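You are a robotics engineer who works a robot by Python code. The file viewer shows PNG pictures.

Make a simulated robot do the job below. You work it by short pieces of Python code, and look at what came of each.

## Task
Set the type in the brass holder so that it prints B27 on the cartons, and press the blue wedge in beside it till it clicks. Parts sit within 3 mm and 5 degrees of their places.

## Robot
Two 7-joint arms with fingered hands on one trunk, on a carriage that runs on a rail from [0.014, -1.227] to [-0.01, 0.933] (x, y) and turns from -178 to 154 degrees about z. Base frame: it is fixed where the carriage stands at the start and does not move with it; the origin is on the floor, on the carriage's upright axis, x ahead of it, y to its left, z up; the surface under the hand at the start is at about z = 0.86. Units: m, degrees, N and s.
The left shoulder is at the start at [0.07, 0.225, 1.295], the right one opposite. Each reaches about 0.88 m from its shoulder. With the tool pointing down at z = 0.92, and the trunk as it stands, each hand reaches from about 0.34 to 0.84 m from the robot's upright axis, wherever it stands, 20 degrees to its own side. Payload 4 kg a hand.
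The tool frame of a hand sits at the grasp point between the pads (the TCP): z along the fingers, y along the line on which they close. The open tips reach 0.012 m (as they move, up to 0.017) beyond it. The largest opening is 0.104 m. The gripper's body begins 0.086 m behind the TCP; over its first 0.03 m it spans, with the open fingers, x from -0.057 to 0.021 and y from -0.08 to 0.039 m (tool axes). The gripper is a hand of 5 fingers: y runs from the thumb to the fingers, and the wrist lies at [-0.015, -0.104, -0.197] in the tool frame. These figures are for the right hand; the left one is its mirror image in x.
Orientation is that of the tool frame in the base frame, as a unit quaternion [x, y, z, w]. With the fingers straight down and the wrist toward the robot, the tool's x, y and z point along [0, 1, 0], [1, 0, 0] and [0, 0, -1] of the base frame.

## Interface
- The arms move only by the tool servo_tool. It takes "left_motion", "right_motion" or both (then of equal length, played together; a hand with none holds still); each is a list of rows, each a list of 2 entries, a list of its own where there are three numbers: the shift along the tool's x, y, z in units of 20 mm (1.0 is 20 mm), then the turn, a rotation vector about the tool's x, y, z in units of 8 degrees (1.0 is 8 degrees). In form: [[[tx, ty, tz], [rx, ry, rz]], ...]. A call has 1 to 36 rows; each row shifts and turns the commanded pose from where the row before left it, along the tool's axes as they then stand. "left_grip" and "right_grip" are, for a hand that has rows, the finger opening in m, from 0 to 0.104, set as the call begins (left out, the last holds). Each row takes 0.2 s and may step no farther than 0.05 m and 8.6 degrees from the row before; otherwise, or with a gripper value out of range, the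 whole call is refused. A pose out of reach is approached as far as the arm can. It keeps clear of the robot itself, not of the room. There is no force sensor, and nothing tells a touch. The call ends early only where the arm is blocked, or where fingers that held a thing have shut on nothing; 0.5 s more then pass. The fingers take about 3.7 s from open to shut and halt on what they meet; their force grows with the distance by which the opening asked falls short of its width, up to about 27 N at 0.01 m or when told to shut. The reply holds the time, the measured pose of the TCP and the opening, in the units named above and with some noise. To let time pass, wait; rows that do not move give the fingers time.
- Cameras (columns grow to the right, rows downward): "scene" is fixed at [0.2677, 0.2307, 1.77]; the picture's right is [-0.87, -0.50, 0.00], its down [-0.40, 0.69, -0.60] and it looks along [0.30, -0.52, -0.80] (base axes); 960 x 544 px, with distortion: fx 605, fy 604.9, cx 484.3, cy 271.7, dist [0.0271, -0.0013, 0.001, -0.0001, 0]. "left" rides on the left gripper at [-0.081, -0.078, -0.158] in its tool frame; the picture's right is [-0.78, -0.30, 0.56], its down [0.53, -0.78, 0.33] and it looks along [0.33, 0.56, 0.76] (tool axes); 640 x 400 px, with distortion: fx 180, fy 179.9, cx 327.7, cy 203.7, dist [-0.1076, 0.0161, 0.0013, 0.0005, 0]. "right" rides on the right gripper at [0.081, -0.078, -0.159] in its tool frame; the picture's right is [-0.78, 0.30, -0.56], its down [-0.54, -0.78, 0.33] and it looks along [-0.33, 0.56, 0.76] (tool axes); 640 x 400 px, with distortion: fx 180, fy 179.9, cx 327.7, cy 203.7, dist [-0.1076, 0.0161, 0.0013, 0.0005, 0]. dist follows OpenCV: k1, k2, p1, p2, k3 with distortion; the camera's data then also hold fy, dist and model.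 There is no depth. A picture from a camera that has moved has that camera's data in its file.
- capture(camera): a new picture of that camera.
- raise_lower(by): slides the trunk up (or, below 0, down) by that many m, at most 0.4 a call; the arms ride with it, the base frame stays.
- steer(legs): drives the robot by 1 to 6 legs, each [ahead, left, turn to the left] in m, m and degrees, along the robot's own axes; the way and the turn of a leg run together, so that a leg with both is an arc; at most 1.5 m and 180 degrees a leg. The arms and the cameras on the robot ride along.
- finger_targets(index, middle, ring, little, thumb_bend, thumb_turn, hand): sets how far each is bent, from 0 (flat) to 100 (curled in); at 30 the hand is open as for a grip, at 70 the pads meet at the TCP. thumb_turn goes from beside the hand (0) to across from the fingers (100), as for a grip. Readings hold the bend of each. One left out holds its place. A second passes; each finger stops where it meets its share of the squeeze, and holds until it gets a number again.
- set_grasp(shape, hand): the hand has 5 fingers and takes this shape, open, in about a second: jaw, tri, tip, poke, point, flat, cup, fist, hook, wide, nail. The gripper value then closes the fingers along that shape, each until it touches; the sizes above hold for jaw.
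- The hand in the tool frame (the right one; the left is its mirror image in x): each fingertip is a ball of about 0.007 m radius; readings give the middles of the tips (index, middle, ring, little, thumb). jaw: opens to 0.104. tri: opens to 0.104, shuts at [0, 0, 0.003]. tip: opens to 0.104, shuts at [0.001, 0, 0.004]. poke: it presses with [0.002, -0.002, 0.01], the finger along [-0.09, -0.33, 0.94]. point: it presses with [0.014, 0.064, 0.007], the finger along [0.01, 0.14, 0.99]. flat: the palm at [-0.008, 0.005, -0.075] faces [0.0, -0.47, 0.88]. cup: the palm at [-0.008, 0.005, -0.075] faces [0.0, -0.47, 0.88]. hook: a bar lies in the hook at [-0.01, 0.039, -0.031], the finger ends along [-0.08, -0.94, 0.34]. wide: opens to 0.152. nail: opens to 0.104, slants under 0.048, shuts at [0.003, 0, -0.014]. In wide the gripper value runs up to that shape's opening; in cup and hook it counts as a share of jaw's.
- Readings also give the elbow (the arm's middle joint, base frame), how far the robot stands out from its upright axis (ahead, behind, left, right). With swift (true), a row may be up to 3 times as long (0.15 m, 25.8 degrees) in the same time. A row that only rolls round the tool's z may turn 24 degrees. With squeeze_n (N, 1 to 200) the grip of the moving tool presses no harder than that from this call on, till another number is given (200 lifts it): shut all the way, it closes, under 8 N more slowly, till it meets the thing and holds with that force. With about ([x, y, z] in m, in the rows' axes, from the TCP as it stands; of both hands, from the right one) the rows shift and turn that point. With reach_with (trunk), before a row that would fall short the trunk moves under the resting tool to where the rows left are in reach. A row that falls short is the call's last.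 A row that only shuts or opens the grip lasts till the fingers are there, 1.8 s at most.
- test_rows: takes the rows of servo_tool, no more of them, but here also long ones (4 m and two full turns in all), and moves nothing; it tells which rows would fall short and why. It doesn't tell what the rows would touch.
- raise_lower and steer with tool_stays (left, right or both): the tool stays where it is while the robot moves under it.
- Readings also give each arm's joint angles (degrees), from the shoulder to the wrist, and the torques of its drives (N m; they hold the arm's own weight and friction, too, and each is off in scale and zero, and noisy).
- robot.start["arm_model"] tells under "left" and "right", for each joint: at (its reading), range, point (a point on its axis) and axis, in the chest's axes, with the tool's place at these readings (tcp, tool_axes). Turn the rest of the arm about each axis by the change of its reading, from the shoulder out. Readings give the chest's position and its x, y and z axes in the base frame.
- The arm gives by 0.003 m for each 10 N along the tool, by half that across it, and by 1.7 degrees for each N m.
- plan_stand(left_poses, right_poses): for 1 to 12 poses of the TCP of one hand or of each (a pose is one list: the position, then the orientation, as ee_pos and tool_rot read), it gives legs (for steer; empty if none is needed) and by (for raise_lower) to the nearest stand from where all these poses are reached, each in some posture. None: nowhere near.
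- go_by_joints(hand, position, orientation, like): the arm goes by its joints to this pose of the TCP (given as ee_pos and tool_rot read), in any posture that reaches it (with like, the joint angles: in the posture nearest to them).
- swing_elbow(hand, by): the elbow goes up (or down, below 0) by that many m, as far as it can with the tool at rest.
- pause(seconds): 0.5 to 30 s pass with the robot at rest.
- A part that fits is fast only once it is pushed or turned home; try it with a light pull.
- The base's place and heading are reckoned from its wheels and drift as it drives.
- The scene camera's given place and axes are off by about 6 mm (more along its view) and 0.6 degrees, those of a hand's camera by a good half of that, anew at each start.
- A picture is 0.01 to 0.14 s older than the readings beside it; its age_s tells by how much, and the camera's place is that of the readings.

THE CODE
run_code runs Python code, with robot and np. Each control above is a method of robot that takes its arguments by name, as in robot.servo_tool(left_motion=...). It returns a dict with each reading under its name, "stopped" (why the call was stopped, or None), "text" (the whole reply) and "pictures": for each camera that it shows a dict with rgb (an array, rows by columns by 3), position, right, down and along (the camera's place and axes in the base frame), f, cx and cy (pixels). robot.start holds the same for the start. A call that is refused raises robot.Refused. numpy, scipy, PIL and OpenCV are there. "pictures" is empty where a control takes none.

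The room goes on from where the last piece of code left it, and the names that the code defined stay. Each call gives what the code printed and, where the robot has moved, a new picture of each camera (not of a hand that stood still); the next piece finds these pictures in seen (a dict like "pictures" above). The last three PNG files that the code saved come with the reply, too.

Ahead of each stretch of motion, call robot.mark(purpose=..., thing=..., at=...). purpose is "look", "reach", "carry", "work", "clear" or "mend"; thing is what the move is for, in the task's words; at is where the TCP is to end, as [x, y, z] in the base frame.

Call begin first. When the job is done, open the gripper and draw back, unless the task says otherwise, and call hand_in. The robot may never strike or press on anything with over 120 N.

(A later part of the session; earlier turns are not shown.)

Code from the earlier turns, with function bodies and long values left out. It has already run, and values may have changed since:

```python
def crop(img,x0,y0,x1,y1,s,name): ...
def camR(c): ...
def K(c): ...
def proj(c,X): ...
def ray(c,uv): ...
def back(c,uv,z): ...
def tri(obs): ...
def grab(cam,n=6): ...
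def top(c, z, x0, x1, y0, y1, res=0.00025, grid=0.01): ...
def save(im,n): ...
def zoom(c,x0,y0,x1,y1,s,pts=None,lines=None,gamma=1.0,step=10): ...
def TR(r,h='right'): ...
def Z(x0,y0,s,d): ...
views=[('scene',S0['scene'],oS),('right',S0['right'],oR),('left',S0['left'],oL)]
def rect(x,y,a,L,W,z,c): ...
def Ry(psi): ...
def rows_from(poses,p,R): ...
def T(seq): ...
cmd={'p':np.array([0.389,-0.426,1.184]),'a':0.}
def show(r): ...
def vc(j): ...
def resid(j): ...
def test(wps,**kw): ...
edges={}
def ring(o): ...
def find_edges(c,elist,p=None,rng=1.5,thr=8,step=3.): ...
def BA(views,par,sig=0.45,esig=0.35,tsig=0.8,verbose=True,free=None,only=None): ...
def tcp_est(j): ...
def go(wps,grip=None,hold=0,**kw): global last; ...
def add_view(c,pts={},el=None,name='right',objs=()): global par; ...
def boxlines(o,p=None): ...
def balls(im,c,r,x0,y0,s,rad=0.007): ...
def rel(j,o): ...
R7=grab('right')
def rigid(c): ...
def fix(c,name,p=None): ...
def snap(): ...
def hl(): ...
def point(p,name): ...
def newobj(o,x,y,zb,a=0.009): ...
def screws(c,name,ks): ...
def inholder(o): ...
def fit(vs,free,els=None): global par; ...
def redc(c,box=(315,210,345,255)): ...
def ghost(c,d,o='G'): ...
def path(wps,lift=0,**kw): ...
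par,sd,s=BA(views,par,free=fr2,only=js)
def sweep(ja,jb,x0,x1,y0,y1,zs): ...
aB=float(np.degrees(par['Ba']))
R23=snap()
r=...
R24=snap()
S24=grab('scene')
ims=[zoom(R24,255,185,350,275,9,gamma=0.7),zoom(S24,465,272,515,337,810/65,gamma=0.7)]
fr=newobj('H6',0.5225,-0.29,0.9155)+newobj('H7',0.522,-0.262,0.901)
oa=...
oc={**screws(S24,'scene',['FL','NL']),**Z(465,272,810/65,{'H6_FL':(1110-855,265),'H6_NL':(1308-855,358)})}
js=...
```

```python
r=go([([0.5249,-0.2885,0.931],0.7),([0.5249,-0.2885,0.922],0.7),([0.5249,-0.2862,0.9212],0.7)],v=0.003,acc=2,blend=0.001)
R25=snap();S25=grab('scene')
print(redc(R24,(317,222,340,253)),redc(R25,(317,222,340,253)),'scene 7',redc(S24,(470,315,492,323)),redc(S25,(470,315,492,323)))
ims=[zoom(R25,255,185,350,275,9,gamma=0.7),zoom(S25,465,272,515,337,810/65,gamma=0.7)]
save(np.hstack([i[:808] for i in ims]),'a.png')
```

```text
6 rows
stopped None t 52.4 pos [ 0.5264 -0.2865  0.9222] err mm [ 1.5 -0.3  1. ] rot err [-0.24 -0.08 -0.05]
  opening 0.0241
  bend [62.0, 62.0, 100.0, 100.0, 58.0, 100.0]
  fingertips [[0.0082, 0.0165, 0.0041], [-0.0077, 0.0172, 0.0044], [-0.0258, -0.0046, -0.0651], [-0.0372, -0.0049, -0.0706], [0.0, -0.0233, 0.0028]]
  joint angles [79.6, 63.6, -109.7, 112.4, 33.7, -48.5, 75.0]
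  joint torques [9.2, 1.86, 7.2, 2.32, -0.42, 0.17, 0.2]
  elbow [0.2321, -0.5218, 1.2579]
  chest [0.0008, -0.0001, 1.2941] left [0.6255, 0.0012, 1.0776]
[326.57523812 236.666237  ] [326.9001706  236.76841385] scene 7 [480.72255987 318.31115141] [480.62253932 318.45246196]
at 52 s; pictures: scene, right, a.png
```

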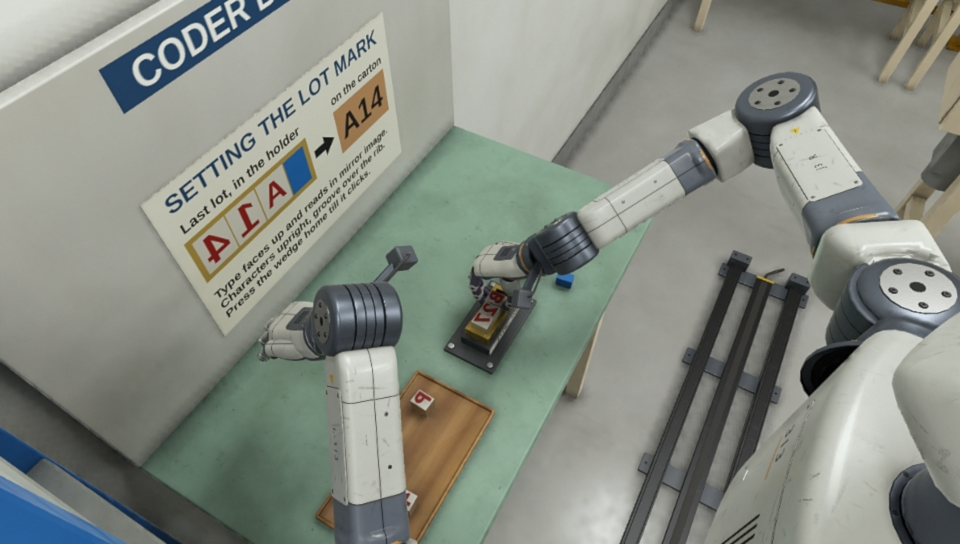

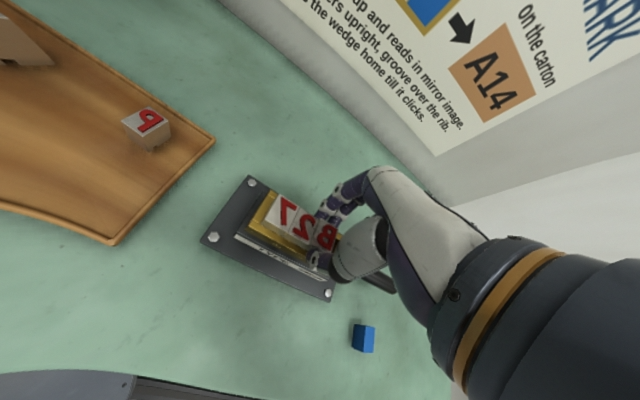

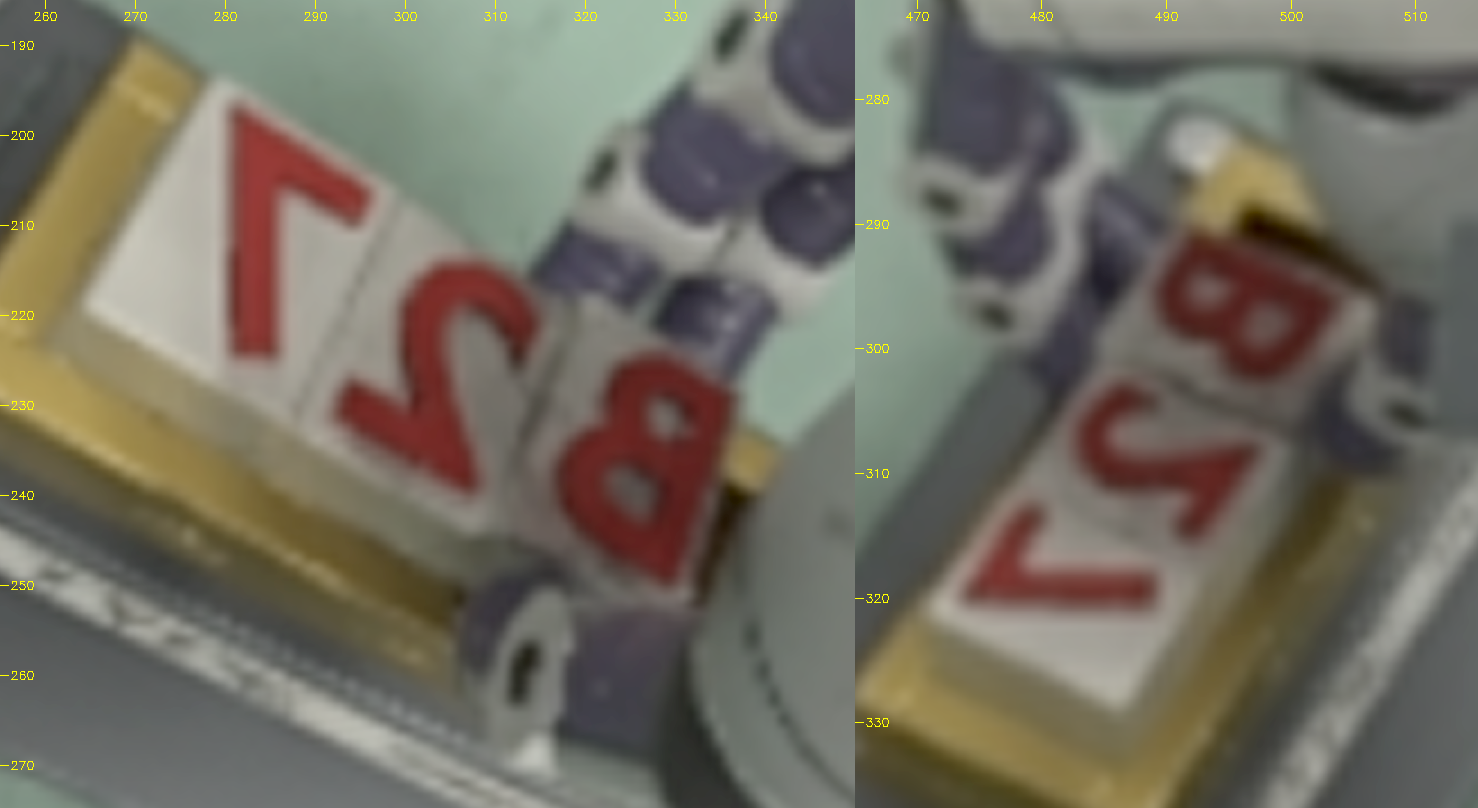

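```python
robot.mark(purpose='clear',thing='type B',at=[0.52,-0.295,0.955])
r=go([],grip=0.042,hold=1)
R26=snap()
r=go([(cmd['p']+[0,0,0.024],0.7),([0.518,-0.298,0.955],1.5)],v=0.02,blend=0.006,acc=2)
R27=snap()
aw=float(np.degrees(par['wa']));pw=[float(par['wx']),float(par['wy'])]
robot.mark(purpose='reach',thing='blue wedge',at=pw+[0.879])
r=robot.set_grasp(shape='tip',hand='right');show(r)
r=go([(pw+[0.945],aw),(pw+[0.903],aw)],grip=0.044,v=0.025,blend=0.02)
R28=snap();c=fix(R28,'right');S28=grab('scene')
save(np.hstack([zoom(c,280,200,345,275,9,gamma=0.6),balls(zoom(c,280,200,345,275,9,lines=ghost(c,[0.001,-0.0005,0.0177],'W'),gamma=0.6),c,last,280,200,9)]),'a.png')
save(np.hstack([zoom(S28,455,275,525,350,10,gamma=0.9),zoom(R27,235,190,335,265,10,gamma=0.8)]),'b.png')
```

```text
1 rows
stopped None t 53.7 pos [ 0.5244 -0.286   0.9218] err mm [-0.5  0.2  0.6] rot err [-0.24  0.08  0.27]
  opening 0.0412
  bend [53.0, 54.0, 96.0, 97.0, 55.0, 100.0]
  fingertips [[0.0087, 0.0275, 0.0047], [-0.0082, 0.0275, 0.0035], [-0.0248, -0.006, -0.0565], [-0.0362, -0.0072, -0.0624], [0.0, -0.0291, 0.0037]]
  joint angles [79.6, 63.5, -109.7, 112.4, 33.8, -48.5, 75.0]
  joint torques [10.22, 2.45, 8.23, 1.08, -0.55, -0.03, 0.1]
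  elbow [0.2382, -0.5194, 1.2571]
  chest [0.0012, -0.0, 1.2941] left [0.6258, 0.0014, 1.0774]
3 rows
stopped None t 54.7 pos [ 0.5191 -0.2956  0.9552] err mm [1.1 2.4 0.2] rot err [-0.16 -0.   -0.04]
  opening 0.0407
  bend [53.0, 54.0, 95.0, 96.0, 55.0, 100.0]
  fingertips [[0.0087, 0.0275, 0.0047], [-0.0082, 0.0275, 0.0035], [-0.0248, -0.0068, -0.0556], [-0.036, -0.0086, -0.0616], [0.0, -0.0291, 0.0037]]
  joint angles [83.2, 67.9, -108.6, 116.2, 38.9, -49.7, 69.4]
  joint torques [9.8, 1.95, 8.07, 1.18, -0.47, 0.19, 0.03]
  elbow [0.2132, -0.5344, 1.27]
  chest [0.0008, -0.0002, 1.2941] left [0.6254, 0.0011, 1.0776]
stopped None t 55.6 pos [ 0.5187 -0.2974  0.9553] err mm [0.7 0.6 0.3] rot err [-0.16 -0.   -0.04]
  opening 0.0907
  bend [32.0, 92.0, 95.0, 96.0, 34.0, 97.0]
  fingertips [[0.0016, 0.0587, 0.0025], [-0.0085, -0.004, -0.0446], [-0.0248, -0.0068, -0.0556], [-0.036, -0.0086, -0.0616], [0.0009, -0.0588, 0.002]]
  joint angles [83.2, 67.8, -108.6, 116.1, 38.9, -49.7, 69.4]
  joint torques [9.08, 1.98, 7.73, 0.8, -0.46, 0.12, 0.06]
  elbow [0.2132, -0.5344, 1.27]
  chest [0.0012, 0.0001, 1.2941] left [0.6258, 0.0014, 1.0774]
9 rows
stopped None t 58.0 pos [ 0.4505 -0.4163  0.9024] err mm [-0.   2.1 -0.6] rot err [ 0.09 -0.07  0.12]
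  opening 0.0436
  bend [53.0, 93.0, 95.0, 96.0, 53.0, 100.0]
  fingertips [[-0.0002, 0.0291, 0.0037], [-0.0093, -0.0035, -0.0473], [-0.0251, -0.0058, -0.0554], [-0.036, -0.0086, -0.0616], [0.0, -0.0301, 0.0027]]
  joint angles [77.1, 86.2, -112.9, 111.0, 45.0, -25.0, 43.9]
  joint torques [6.04, 3.14, 7.64, 0.86, -0.35, 0.46, 0.12]
  elbow [0.1081, -0.5604, 1.2777]
  chest [0.0009, -0.0, 1.2941] left [0.6256, 0.0014, 1.0775]
at 58 s; pictures: scene, right, a.png, b.png
```

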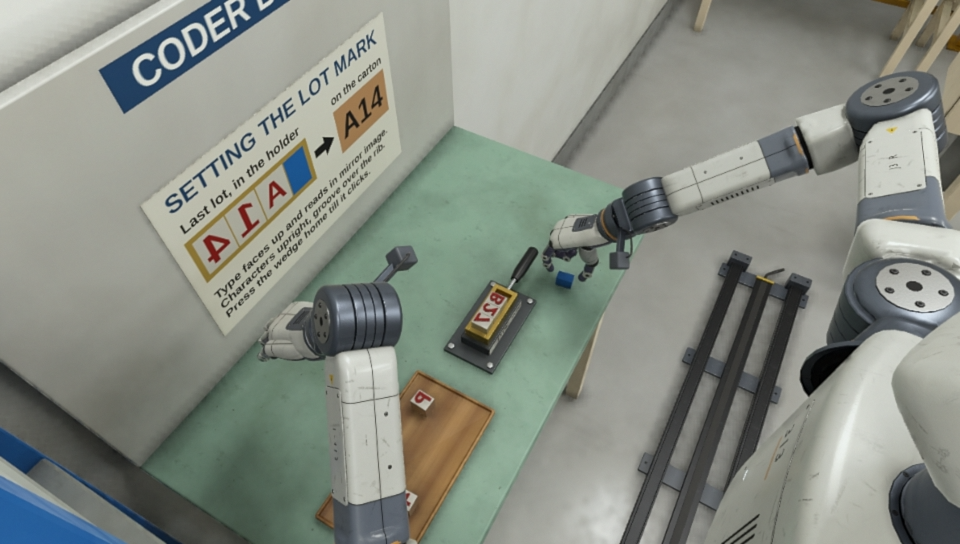

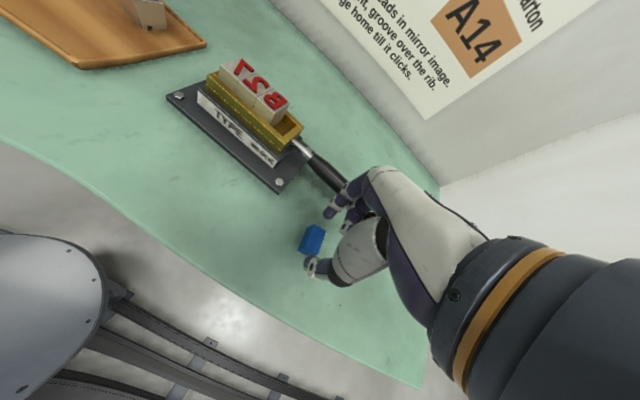

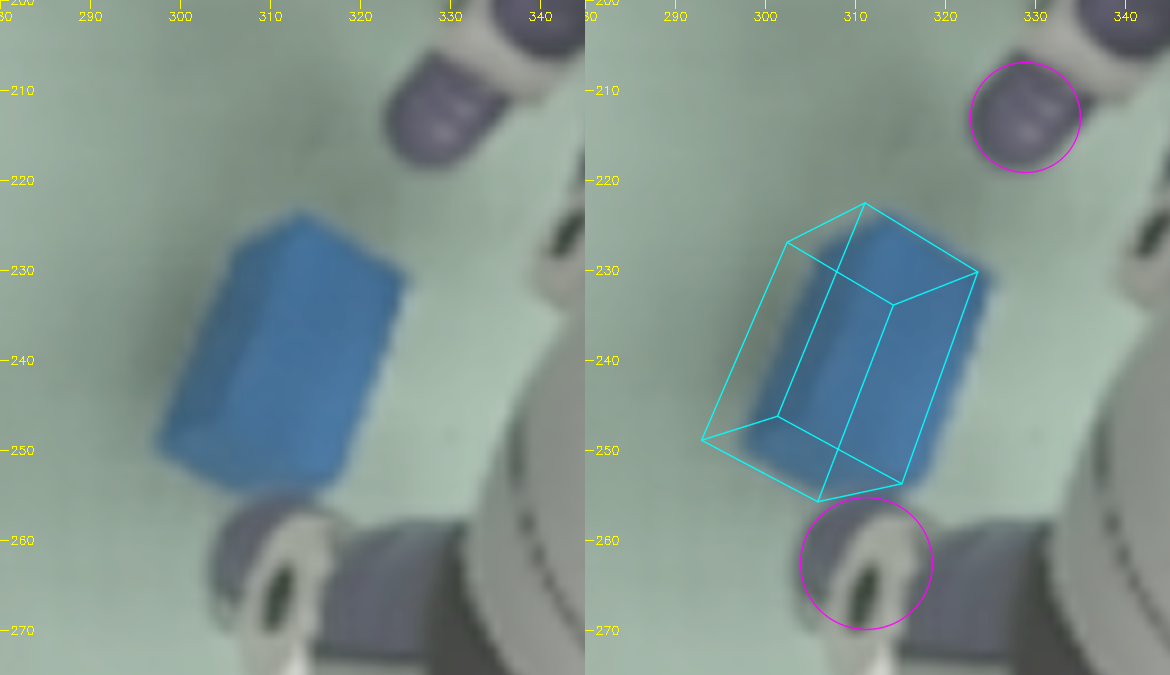

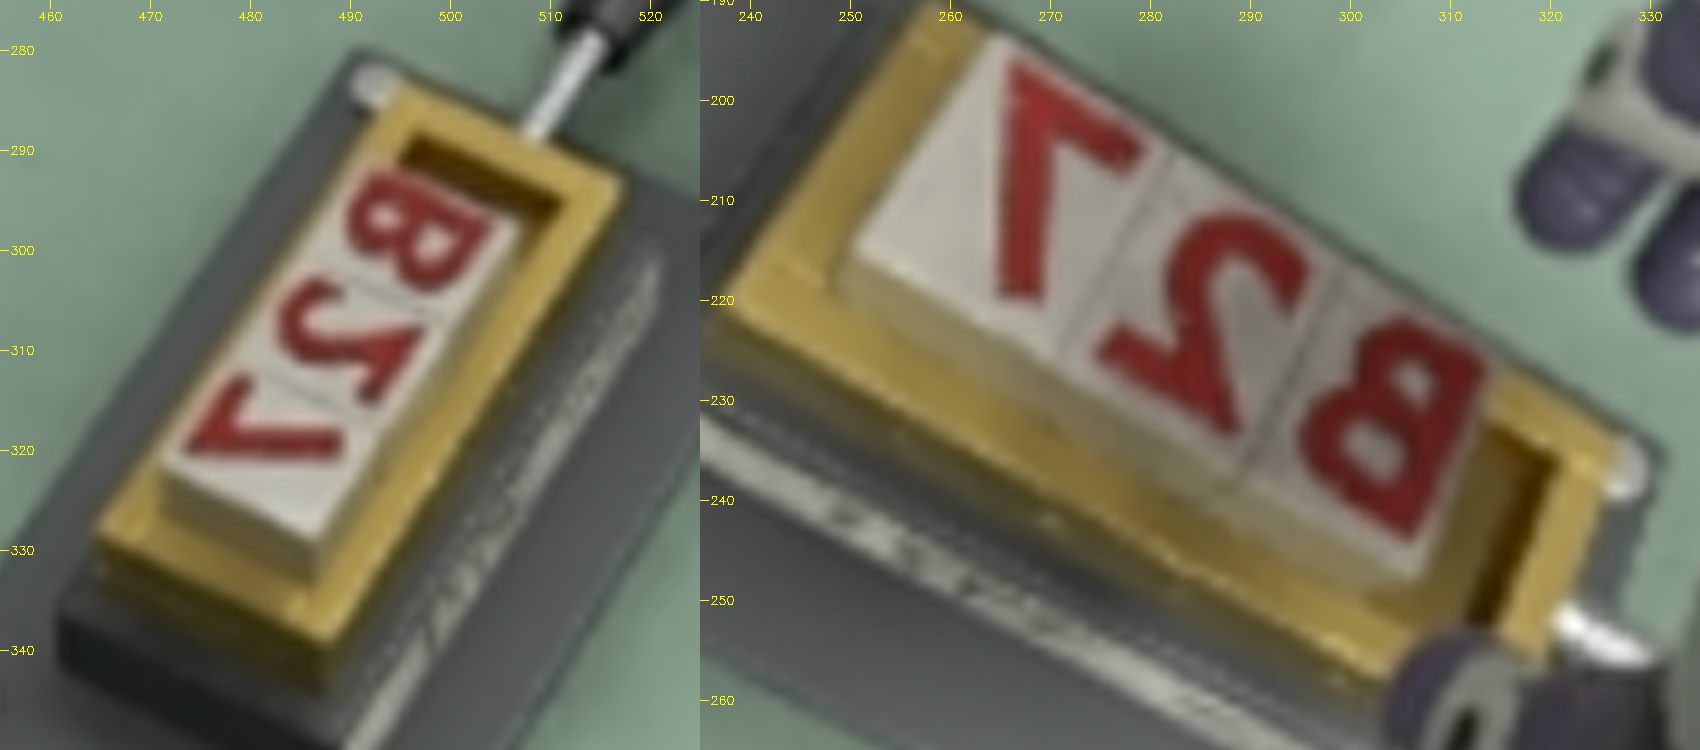

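```python
fr=newobj('T7',0.522,-0.2385,0.901)+newobj('T2',0.522,-0.2622,0.901)+newobj('TB',0.5225,-0.286,0.901)
oa=screws(R28,'right',['NL','NR'])
ob={**screws(R27,'right',['FL','NL']),**Z(235,190,10,{'T7_FL':(988-700,30),'T7_NL':(848-700,245),'T7_FR':(1175-700,148),'T7_NR':(1057-700,362),'T2_FL':(1177-700,149),'T2_NL':(1059-700,363),'T2_FR':(1344-700,262),'T2_NR':(1244-700,470),'TB_FL':(1346-700,263),'TB_NL':(1246-700,471),'TB_FR':(1503-700,365),'TB_NR':(1417-700,581),'hi_FR':(1562-700,458),'ho_NL':(720-700,302)})}
oc={**screws(S28,'scene',['FL','NL','NR']),**Z(455,275,10,{'T7_FL':(157,468),'T7_NL':(315,541),'TB_NR':(523,223)})}
js=fit([('right',R28,oa),('right',R27,ob),('scene',S28,oc)],[k for k in fr if k[-2:] not in('tu','tv')],[ring('w')[:2]+ring('ho')[1:3]+ring('TB')[1:3]+ring('T7')[2:],[('T7_NL','T7_FL'),('TB_FR','TB_NR'),('ho_NL','ho_FL')],ring('ho')[1:]])
for o in ['T7','T2','TB']: inholder(o)
rel(js[0],'w');print(tcp_est(js[0])[0])
save(np.hstack([zoom(vc(js[0]),200,55,310,160,7,gamma=0.7),zoom(vc(js[0]),200,55,310,160,7,lines=hl()+sum([boxlines(o)[:4] for o in ['T7','T2','TB']],[]),gamma=0.7)]),'a.png')
save(np.hstack([zoom(R7,292,298,348,340,9,gamma=0.6),zoom(R24,335,315,377,357,9,gamma=0.6),zoom(vc(js[0]),290,218,332,260,9,lines=boxlines('w'),gamma=0.6)]),'b.png')
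```

```text
rms 0.5508842081013381
T7x 0.5223(0.3); T7y -0.2383(0.2); T7zb 0.9001(0.4); T7a 0.0161(10.2); T2x 0.5242(1.3); T2y -0.2632(0.7); T2zb 0.8967(2.9); T2a 0.0086(15.9); TBx 0.5223(0.4); TBy -0.2866(0.2); TBzb 0.9003(0.4); TBa 0.0041(13.2)
T7 across 0.1 along 33.6 (left face 0.1 from left wall, right face 67.3 from right wall) bottom over floor 2.1 over rim -8.8 yaw 0.4 tilt 0.0 0.0
T2 across 1.8 along 8.6 (left face 25.1 from left wall, right face 42.3 from right wall) bottom over floor -1.3 over rim -12.2 yaw -0.0 tilt 0.0 0.0
TB across -0.4 along -14.8 (left face 48.5 from left wall, right face 18.9 from right wall) bottom over floor 2.3 over rim -8.6 yaw -0.3 tilt 0.0 0.0
w top centre [ 0.4505 -0.4184  0.8846] in tool mm [-2.5  0.5 18.9]
[ 0.44959861 -0.41596437  0.90348869]
at 58 s; pictures: a.png, b.png
```

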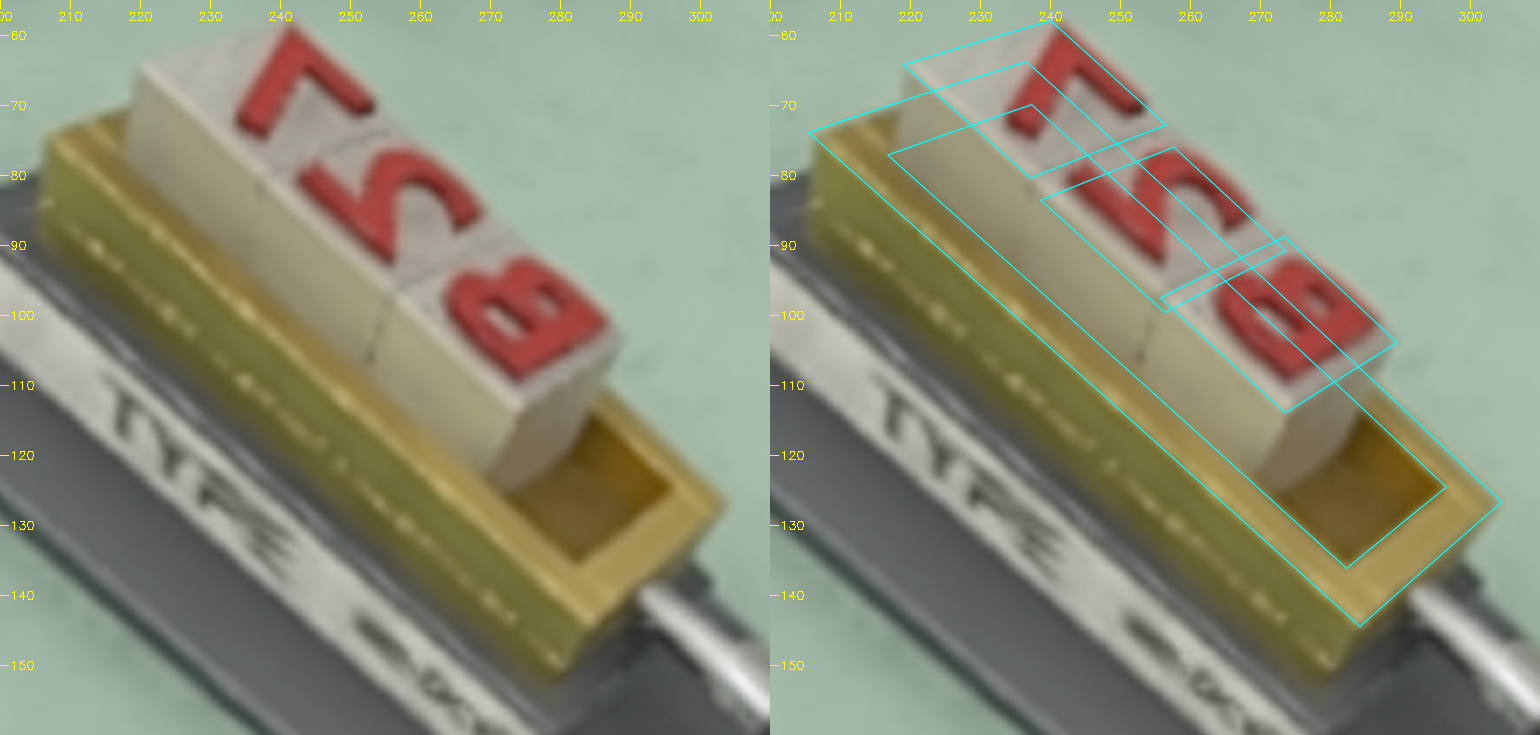

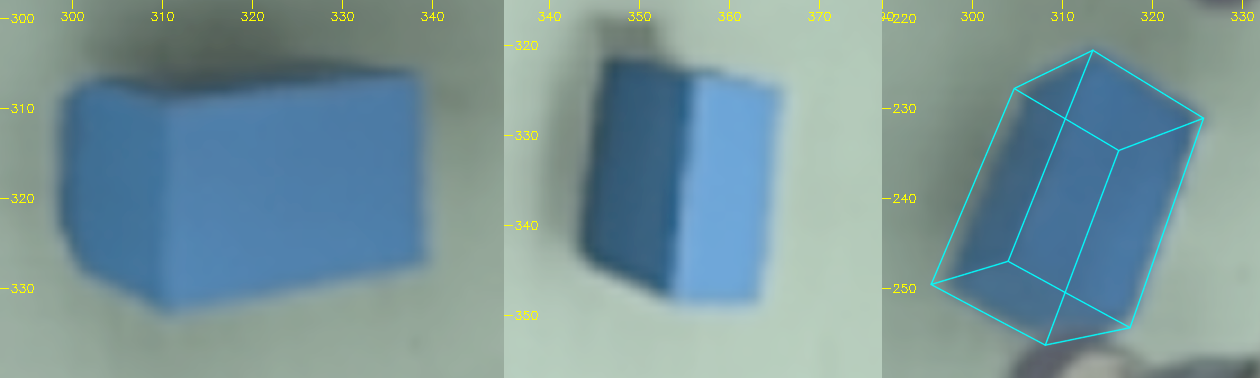

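```python
tg=cmd['p']+cmd['R']@[-0.0012,0.0004,0];
r=go([([tg[0],tg[1],0.896],aw),([tg[0],tg[1],0.8786],aw)],v=0.012,blend=0.004)
R29=snap();c=fix(R29,'right')
js=fit([('right',R29,screws(R29,'right',['NL','NR']))],[],[ring('w')[:2]+ring('ho')[1:3]+ring('TB')[1:3]+ring('T7')[2:]])
rel(js[0],'w');print(tcp_est(js[0])[0])
save(np.hstack([zoom(c,290,200,350,275,10,gamma=0.6),zoom(c,290,200,350,275,10,lines=ghost(c,[0.0,-0.0005,-0.006],'W'),gamma=0.6)]),'a.png')
```

```text
5 rows
stopped None t 59.3 pos [ 0.4528 -0.4188  0.8777] err mm [ 1.7  0.7 -0.9] rot err [ 0.09 -0.07  0.12]
  opening 0.0436
  bend [53.0, 93.0, 95.0, 96.0, 53.0, 100.0]
  fingertips [[-0.0002, 0.0291, 0.0037], [-0.0093, -0.0035, -0.0473], [-0.0251, -0.0058, -0.0554], [-0.036, -0.0086, -0.0616], [0.0, -0.0301, 0.0027]]
  joint angles [73.5, 83.4, -113.1, 107.7, 38.9, -22.0, 50.0]
  joint torques [6.29, 3.87, 7.62, 0.72, -0.23, 0.27, 0.15]
  elbow [0.1248, -0.5602, 1.2712]
  chest [0.0011, -0.0, 1.2941] left [0.6257, 0.0013, 1.0774]
rms 0.9132654842476805

w top centre [ 0.4505 -0.4184  0.8846] in tool mm [-0.3 -1.2 -6.1]
[ 0.4516998  -0.41791991  0.87853554]
at 59 s; pictures: scene, right, a.png
```

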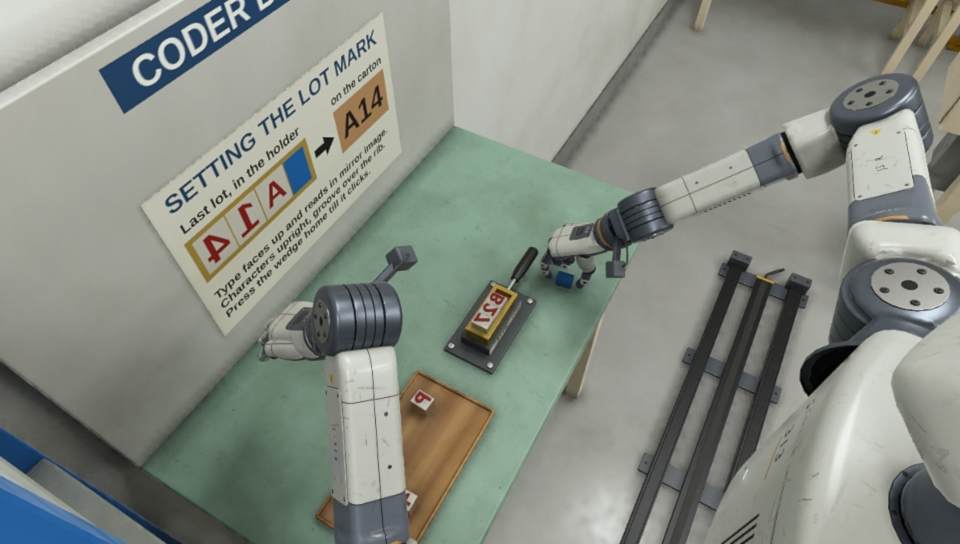

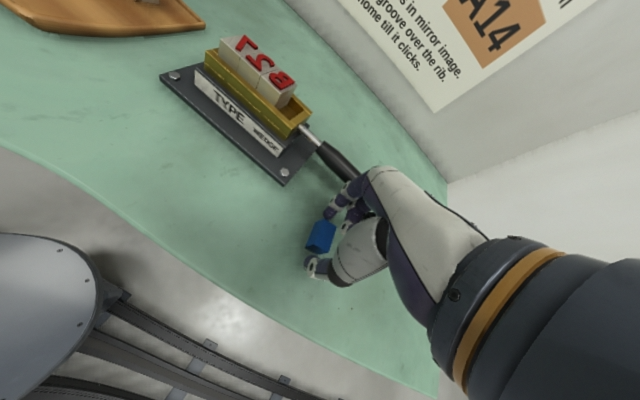

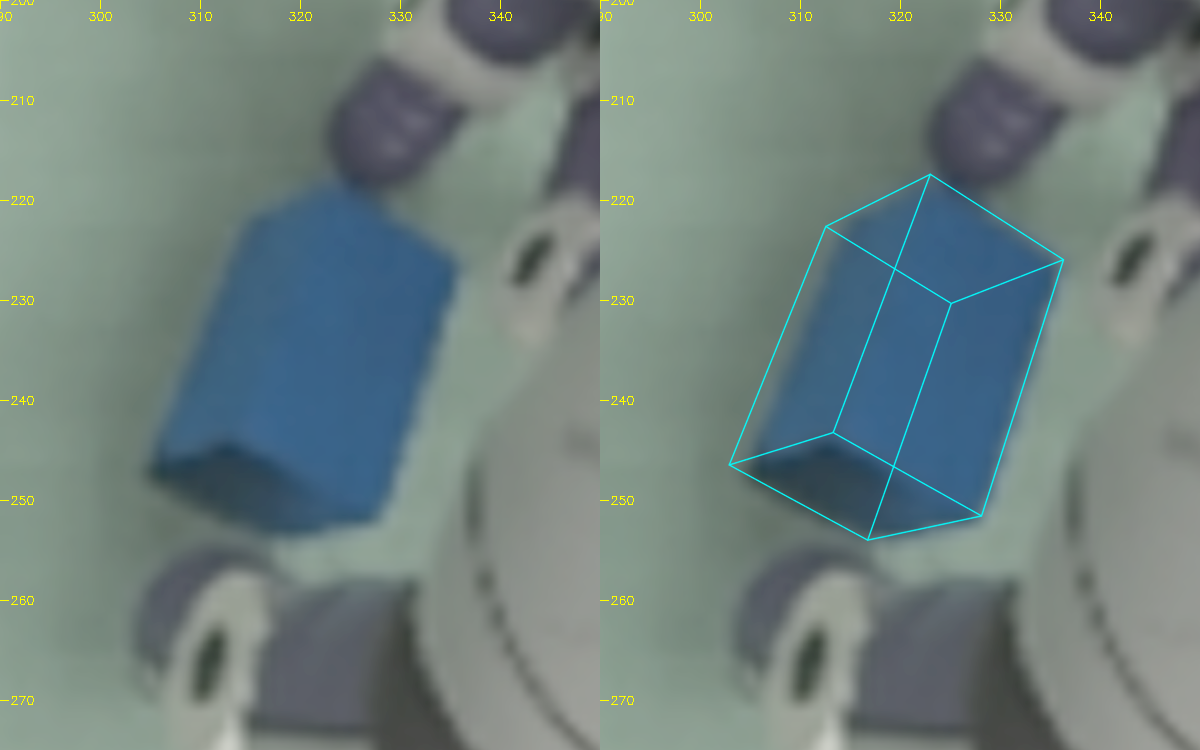

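```python
def bluec(c,box=(295,210,345,260)):
    im=c['rgb'][box[1]:box[3],box[0]:box[2]].astype(float)
    w=np.clip(((im[...,2]-im[...,0])/(im[...,0]+im[...,2]+10)-0.25)/0.2,0,1)
    yy,xx=np.mgrid[box[1]:box[3],box[0]:box[2]]
    return np.array([(xx*w).sum()/w.sum(),(yy*w).sum()/w.sum(),w.sum()]).round(2)
r=go([],grip=0.0,hold=1,squeeze_n=7)
R30=snap()
ft=np.array(r['right_fingertips']);gap=ft[0,1]-ft[4,1];print(gap)
if 0.037<gap<0.046:
    robot.mark(purpose='carry',thing='blue wedge',at=[0.5238,-0.308,0.922])
    r=go([(cmd['p']+[0,0,0.06],aw),([0.50,-0.345,0.958],3),([0.5235,-0.3085,0.958],0.6),([0.5235,-0.3085,0.947],0.6)],lift=1,v=0.02,w=7,blend=0.012)
R31=snap();S31=grab('scene')
print(bluec(R29),bluec(R30),bluec(R31))
ims=[zoom(R30,295,205,345,280,9,gamma=0.6),zoom(R31,275,205,350,280,9,gamma=0.6),zoom(S31,475,260,530,320,675/60,gamma=0.7)]
save(np.hstack([i[:674] for i in ims]),'a.png')
```

```text
1 rows
stopped None t 60.9 pos [ 0.4529 -0.419   0.8779] err mm [ 1.8  0.5 -0.7] rot err [0.   0.   0.12]
  opening 0.0242
  bend [60.0, 96.0, 99.0, 99.0, 60.0, 100.0]
  fingertips [[-0.0002, 0.0193, 0.0039], [-0.0088, -0.0037, -0.0523], [-0.026, -0.0074, -0.0607], [-0.0359, -0.0076, -0.0659], [-0.0004, -0.0208, 0.0031]]
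  joint angles [73.5, 83.4, -113.1, 107.7, 38.8, -22.0, 50.0]
  joint torques [6.23, 3.66, 7.17, 1.18, -0.21, 0.3, 0.15]
  elbow [0.1248, -0.5602, 1.2712]
  chest [0.0012, -0.0, 1.2941] left [0.6257, 0.0014, 1.0774]
0.0401
14 rows
stopped None t 64.2 pos [ 0.5256 -0.3071  0.9455] err mm [ 2.1  1.4 -1.5] rot err [0.16 0.   0.37]
  opening 0.0242
  bend [60.0, 100.0, 100.0, 100.0, 60.0, 100.0]
  fingertips [[-0.0002, 0.0193, 0.0039], [-0.0088, -0.0024, -0.0587], [-0.0247, -0.0036, -0.0657], [-0.0366, -0.0047, -0.0703], [-0.0014, -0.0217, 0.0029]]
  joint angles [84.0, 67.7, -110.8, 113.8, 38.8, -47.1, 69.7]
  joint torques [9.49, 1.82, 8.0, 0.75, -0.61, 0.22, 0.16]
  elbow [0.2173, -0.5302, 1.2719]
  chest [0.0013, 0.0005, 1.2936] left [0.6258, 0.0012, 1.0775]
[321.41 236.05 644.72] [322.23 234.04 604.08] [322.61 233.89 578.13]
at 64 s; pictures: scene, right, a.png
```

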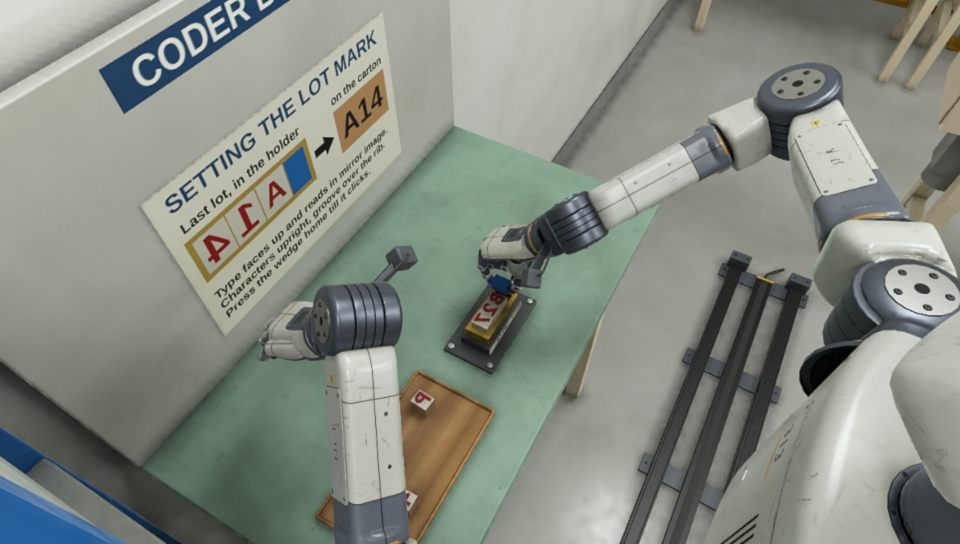

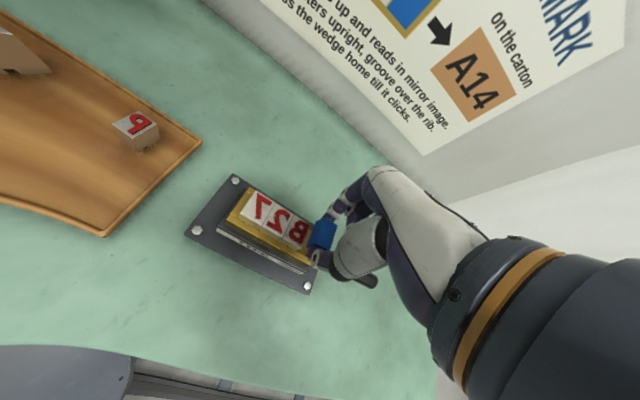

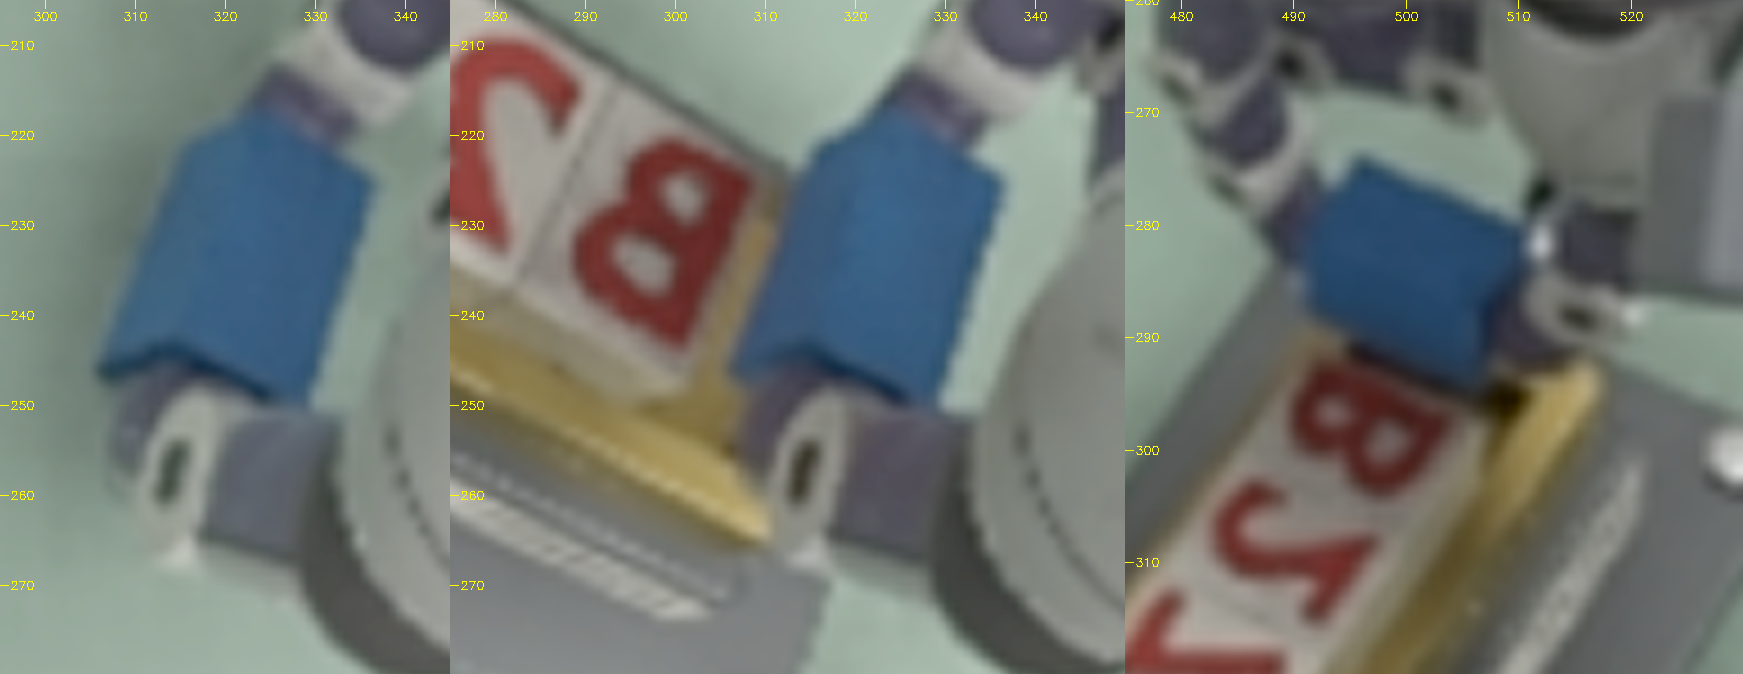

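```python
js=fit([('right',R31,{**screws(R31,'right',['FL','NL','NR'])})],[],[[('ho_NL','ho_FL'),('ho_NL','ho_NR'),('T7_NL','T7_FL'),('TB_FR','TB_NR')]+ring('P')])
j=js[0];q,R=tcp_est(j);print(q)
fr=newobj('W1',0.524,-0.3075,q[2]+0.0061-par['wH'])
views[j][2].update(Z(275,205,9,{'W1_FL':(887-450,101),'W1_FR':(1007-450,181),'W1_NL':(805-450,340)}))
views.append(('scene',S31,Z(475,260,675/60,{'W1_FR':(1357-1125,152)})));
for i in range(6): par['v%d_%d'%(j+1,i)]=0.
f2=['W1x','W1y','W1a']
par,_,_=BA(views,par,free=f2,only=[j,j+1],verbose=False)
edges[j]+=find_edges(vc(j),[('W1_FL','W1_FR'),('W1_FR','W1_NR',0,0.85),('W1_NL','W1_NR',0,0.6)]);edges[j+1]=find_edges(vc(j+1),[('W1_FR','W1_NR',0,0.8)])
par,_,_=BA(views,par,free=f2,only=[j,j+1]);inholder('W1');rel(j,'W1')
save(np.hstack([zoom(vc(j),270,200,345,275,9,lines=hl()+boxlines('W1')+boxlines('TB')[:4],gamma=0.6)[:674],zoom(vc(j+1),475,260,530,320,675/60,lines=hl()+boxlines('W1'),gamma=0.7)[:674]]),'a.png')
```

```text
rms 0.46372175563115975

[ 0.52442305 -0.30614304  0.94508067]
rms 0.4337550849186434
W1x 0.5252(0.2); W1y -0.3068(0.1); W1a 0.0324(11.9)
W1 across 2.4 along -35.0 (left face 71.5 from left wall, right face 1.4 from right wall) bottom over floor 31.2 over rim 20.3 yaw 1.3 tilt 0.0 0.0
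W1 top centre [ 0.5252 -0.3068  0.9512] in tool mm [-0.7  0.8 -6.1]
at 64 s; pictures: a.png
```

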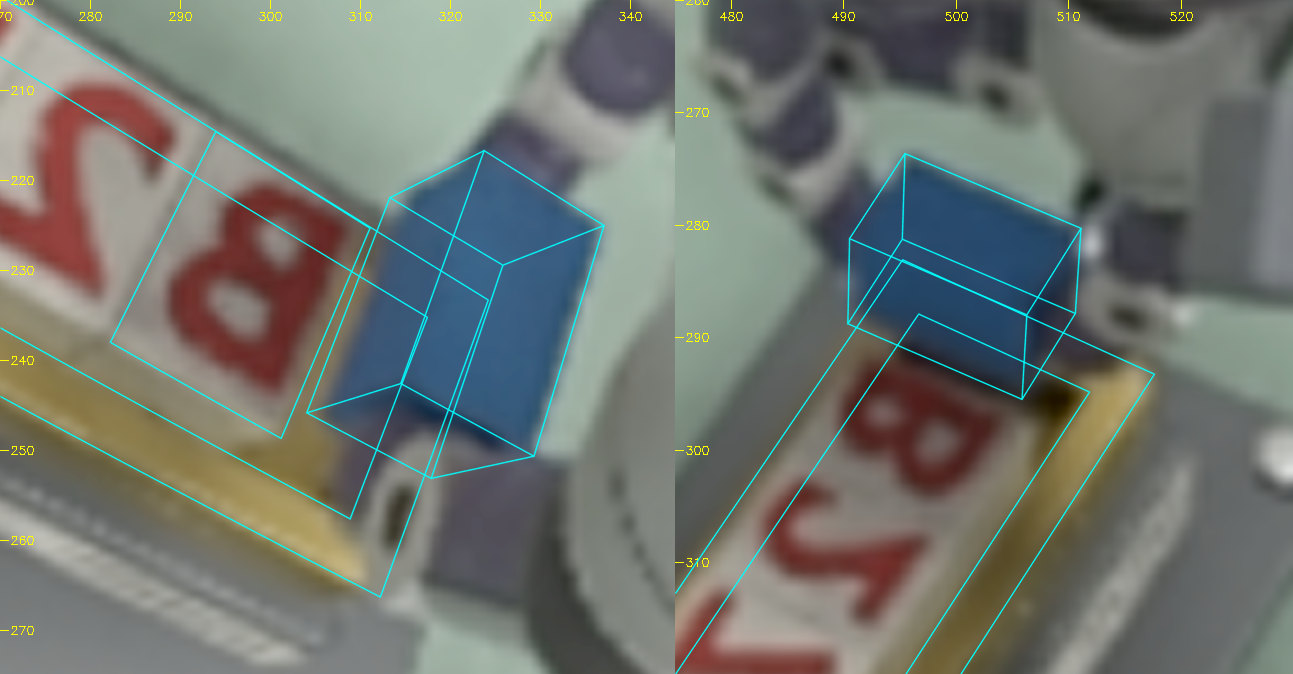

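```python
r=go([([0.5213,-0.3094,0.945],-0.1),([0.5213,-0.3094,0.931],-0.1)],v=0.005,acc=2,blend=0.001)
def wedge_meas(o):
    global par
    Rr=snap();Ss=grab('scene');print(bluec(Rr))
    j=fit([('right',Rr,{**screws(Rr,'right',['FL','NL','NR'])})],[],[[('ho_NL','ho_FL'),('ho_NL','ho_NR',0,0.8),('T7_NL','T7_FL')]+ring('P')])[0]
    q,R=tcp_est(j);print('tcp',q)
    newobj(o,q[0]+0.0008,q[1]-0.0007,q[2]+0.0061-par['wH'])
    views.append(('scene',Ss,{}))
    for i in range(6): par['v%d_%d'%(j+1,i)]=0.
    e0=edges[j]
    for it in range(2):
        edges[j]=e0+find_edges(vc(j),[(o+'_FL',o+'_FR'),(o+'_FR',o+'_NR',0,0.85),(o+'_NL',o+'_NR',0,0.6)]);edges[j+1]=find_edges(vc(j+1),[(o+'_FR',o+'_NR',0,0.8)])
        par,_,_=BA(views,par,free=[o+'x',o+'y',o+'a'],only=[j,j+1],verbose=False)
    inholder(o);rel(j,o)
    save(np.hstack([zoom(vc(j),280,205,345,275,9,gamma=0.6)[:629],zoom(vc(j),280,205,345,275,9,lines=hl()+boxlines(o),gamma=0.6)[:629],zoom(vc(j+1),478,265,525,320,630/55,gamma=0.7)[:629]]),'a.png')
    return Rr,Ss
R32,S32=wedge_meas('W2')
```

```text
5 rows
stopped None t 65.5 pos [ 0.5224 -0.3092  0.9304] err mm [ 1.1  0.2 -0.6] rot err [0.08 0.08 0.42]
  opening 0.0242
  bend [60.0, 100.0, 100.0, 100.0, 60.0, 100.0]
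  fingertips [[-0.0002, 0.0193, 0.0039], [-0.0088, -0.0024, -0.0587], [-0.0247, -0.0036, -0.0657], [-0.0366, -0.0047, -0.0703], [-0.0014, -0.0217, 0.0029]]
  joint angles [81.7, 67.5, -110.8, 113.1, 35.9, -46.3, 72.1]
  joint torques [9.43, 2.92, 7.65, 1.34, -0.64, 0.14, 0.11]
  elbow [0.2146, -0.5298, 1.2647]
  chest [0.0013, 0.0006, 1.2936] left [0.6258, 0.0014, 1.0774]
[322.99 233.88 554.15]
rms 0.6682288449352878

tcp [ 0.52093991 -0.30855438  0.93025596]
W2 across -1.1 along -37.4 (left face 73.8 from left wall, right face -0.9 from right wall) bottom over floor 16.4 over rim 5.5 yaw 0.4 tilt 0.0 0.0
W2 top centre [ 0.5217 -0.3092  0.9364] in tool mm [-0.7  0.8 -6.1]
at 66 s; pictures: scene, right, a.png
```

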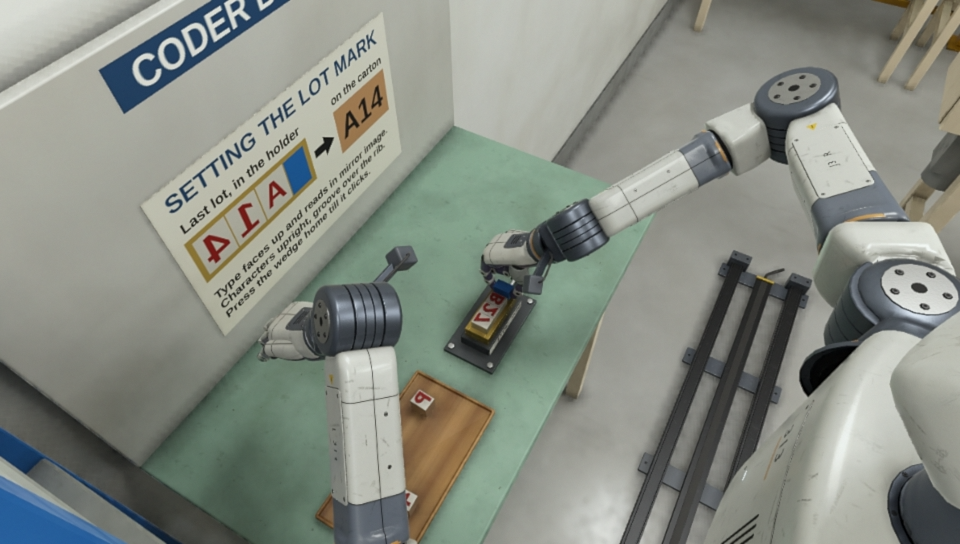

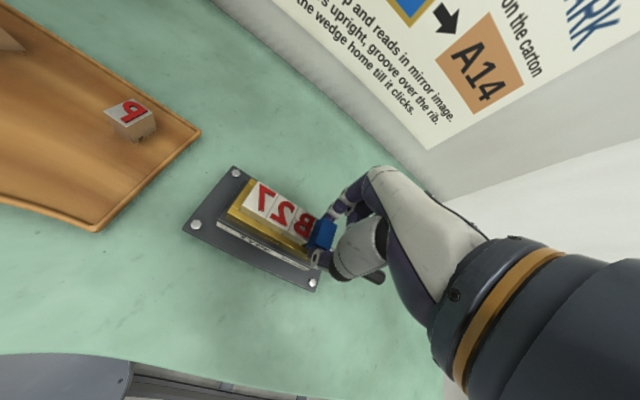

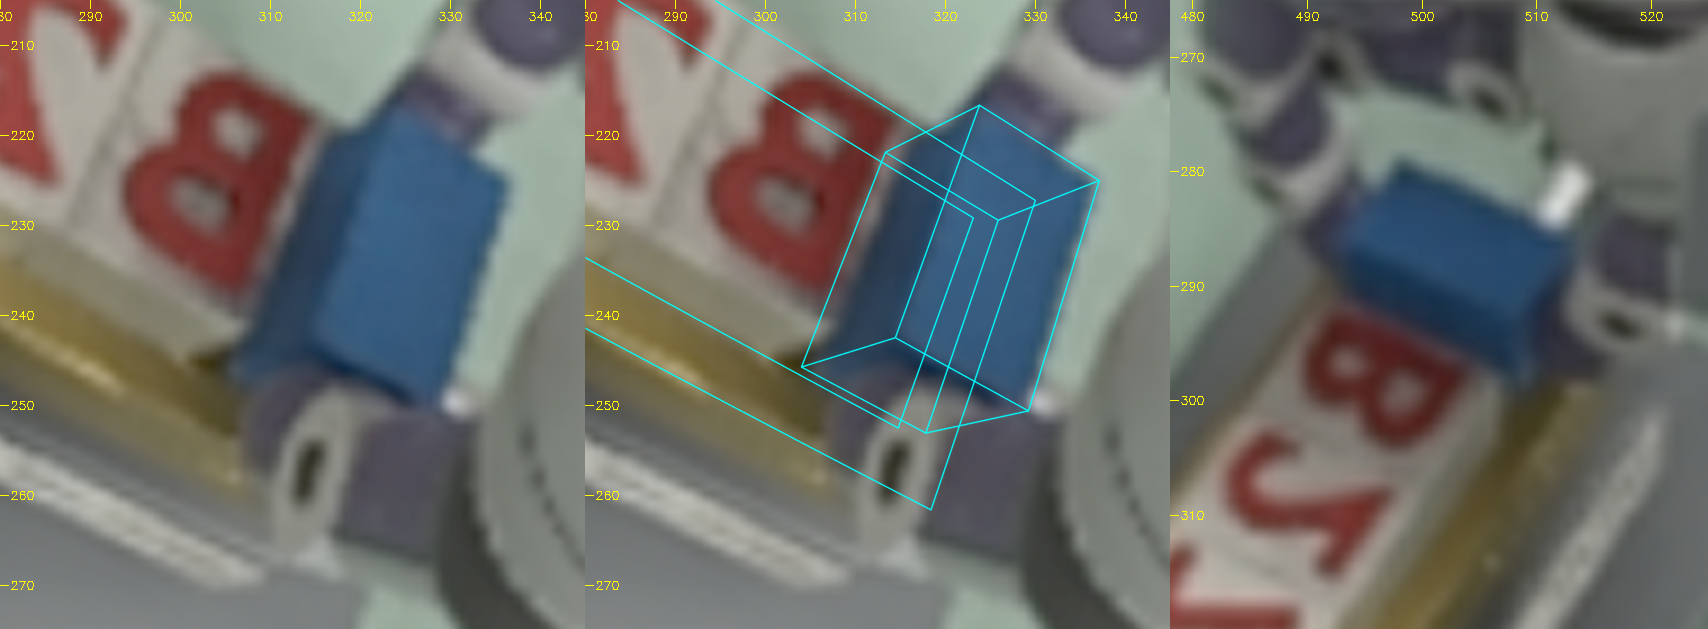

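```python
r=go([([0.5224,-0.3083,0.9305],-0.1),([0.5224,-0.3083,0.9225],-0.1)],v=0.0025,acc=1.5,blend=0.0005)
R33,S33=wedge_meas('W3')
```

```text
5 rows
stopped None t 66.8 pos [ 0.5251 -0.3069  0.9233] err mm [2.7 1.4 0.8] rot err [0.08 0.08 0.34]
  opening 0.0242
  bend [60.0, 100.0, 100.0, 100.0, 60.0, 100.0]
  fingertips [[-0.0002, 0.0193, 0.0039], [-0.0088, -0.0024, -0.0587], [-0.0247, -0.0036, -0.0657], [-0.0366, -0.0047, -0.0703], [-0.0014, -0.0217, 0.0029]]
  joint angles [80.6, 66.5, -110.6, 111.9, 34.9, -45.9, 72.9]
  joint torques [9.59, 2.13, 8.11, 1.13, -0.56, 0.15, 0.18]
  elbow [0.2191, -0.528, 1.2633]
  chest [0.0012, 0.0006, 1.2936] left [0.6257, 0.0013, 1.0774]
[324.7  234.18 471.42]
rms 0.5468801960605267

tcp [ 0.52364766 -0.30717536  0.92258319]
W3 across 1.6 along -36.8 (left face 73.2 from left wall, right face -0.3 from right wall) bottom over floor 8.7 over rim -2.2 yaw 0.9 tilt 0.0 0.0
W3 top centre [ 0.5244 -0.3086  0.9287] in tool mm [-1.4  0.8 -6.1]
at 67 s; pictures: scene, right, a.png
```

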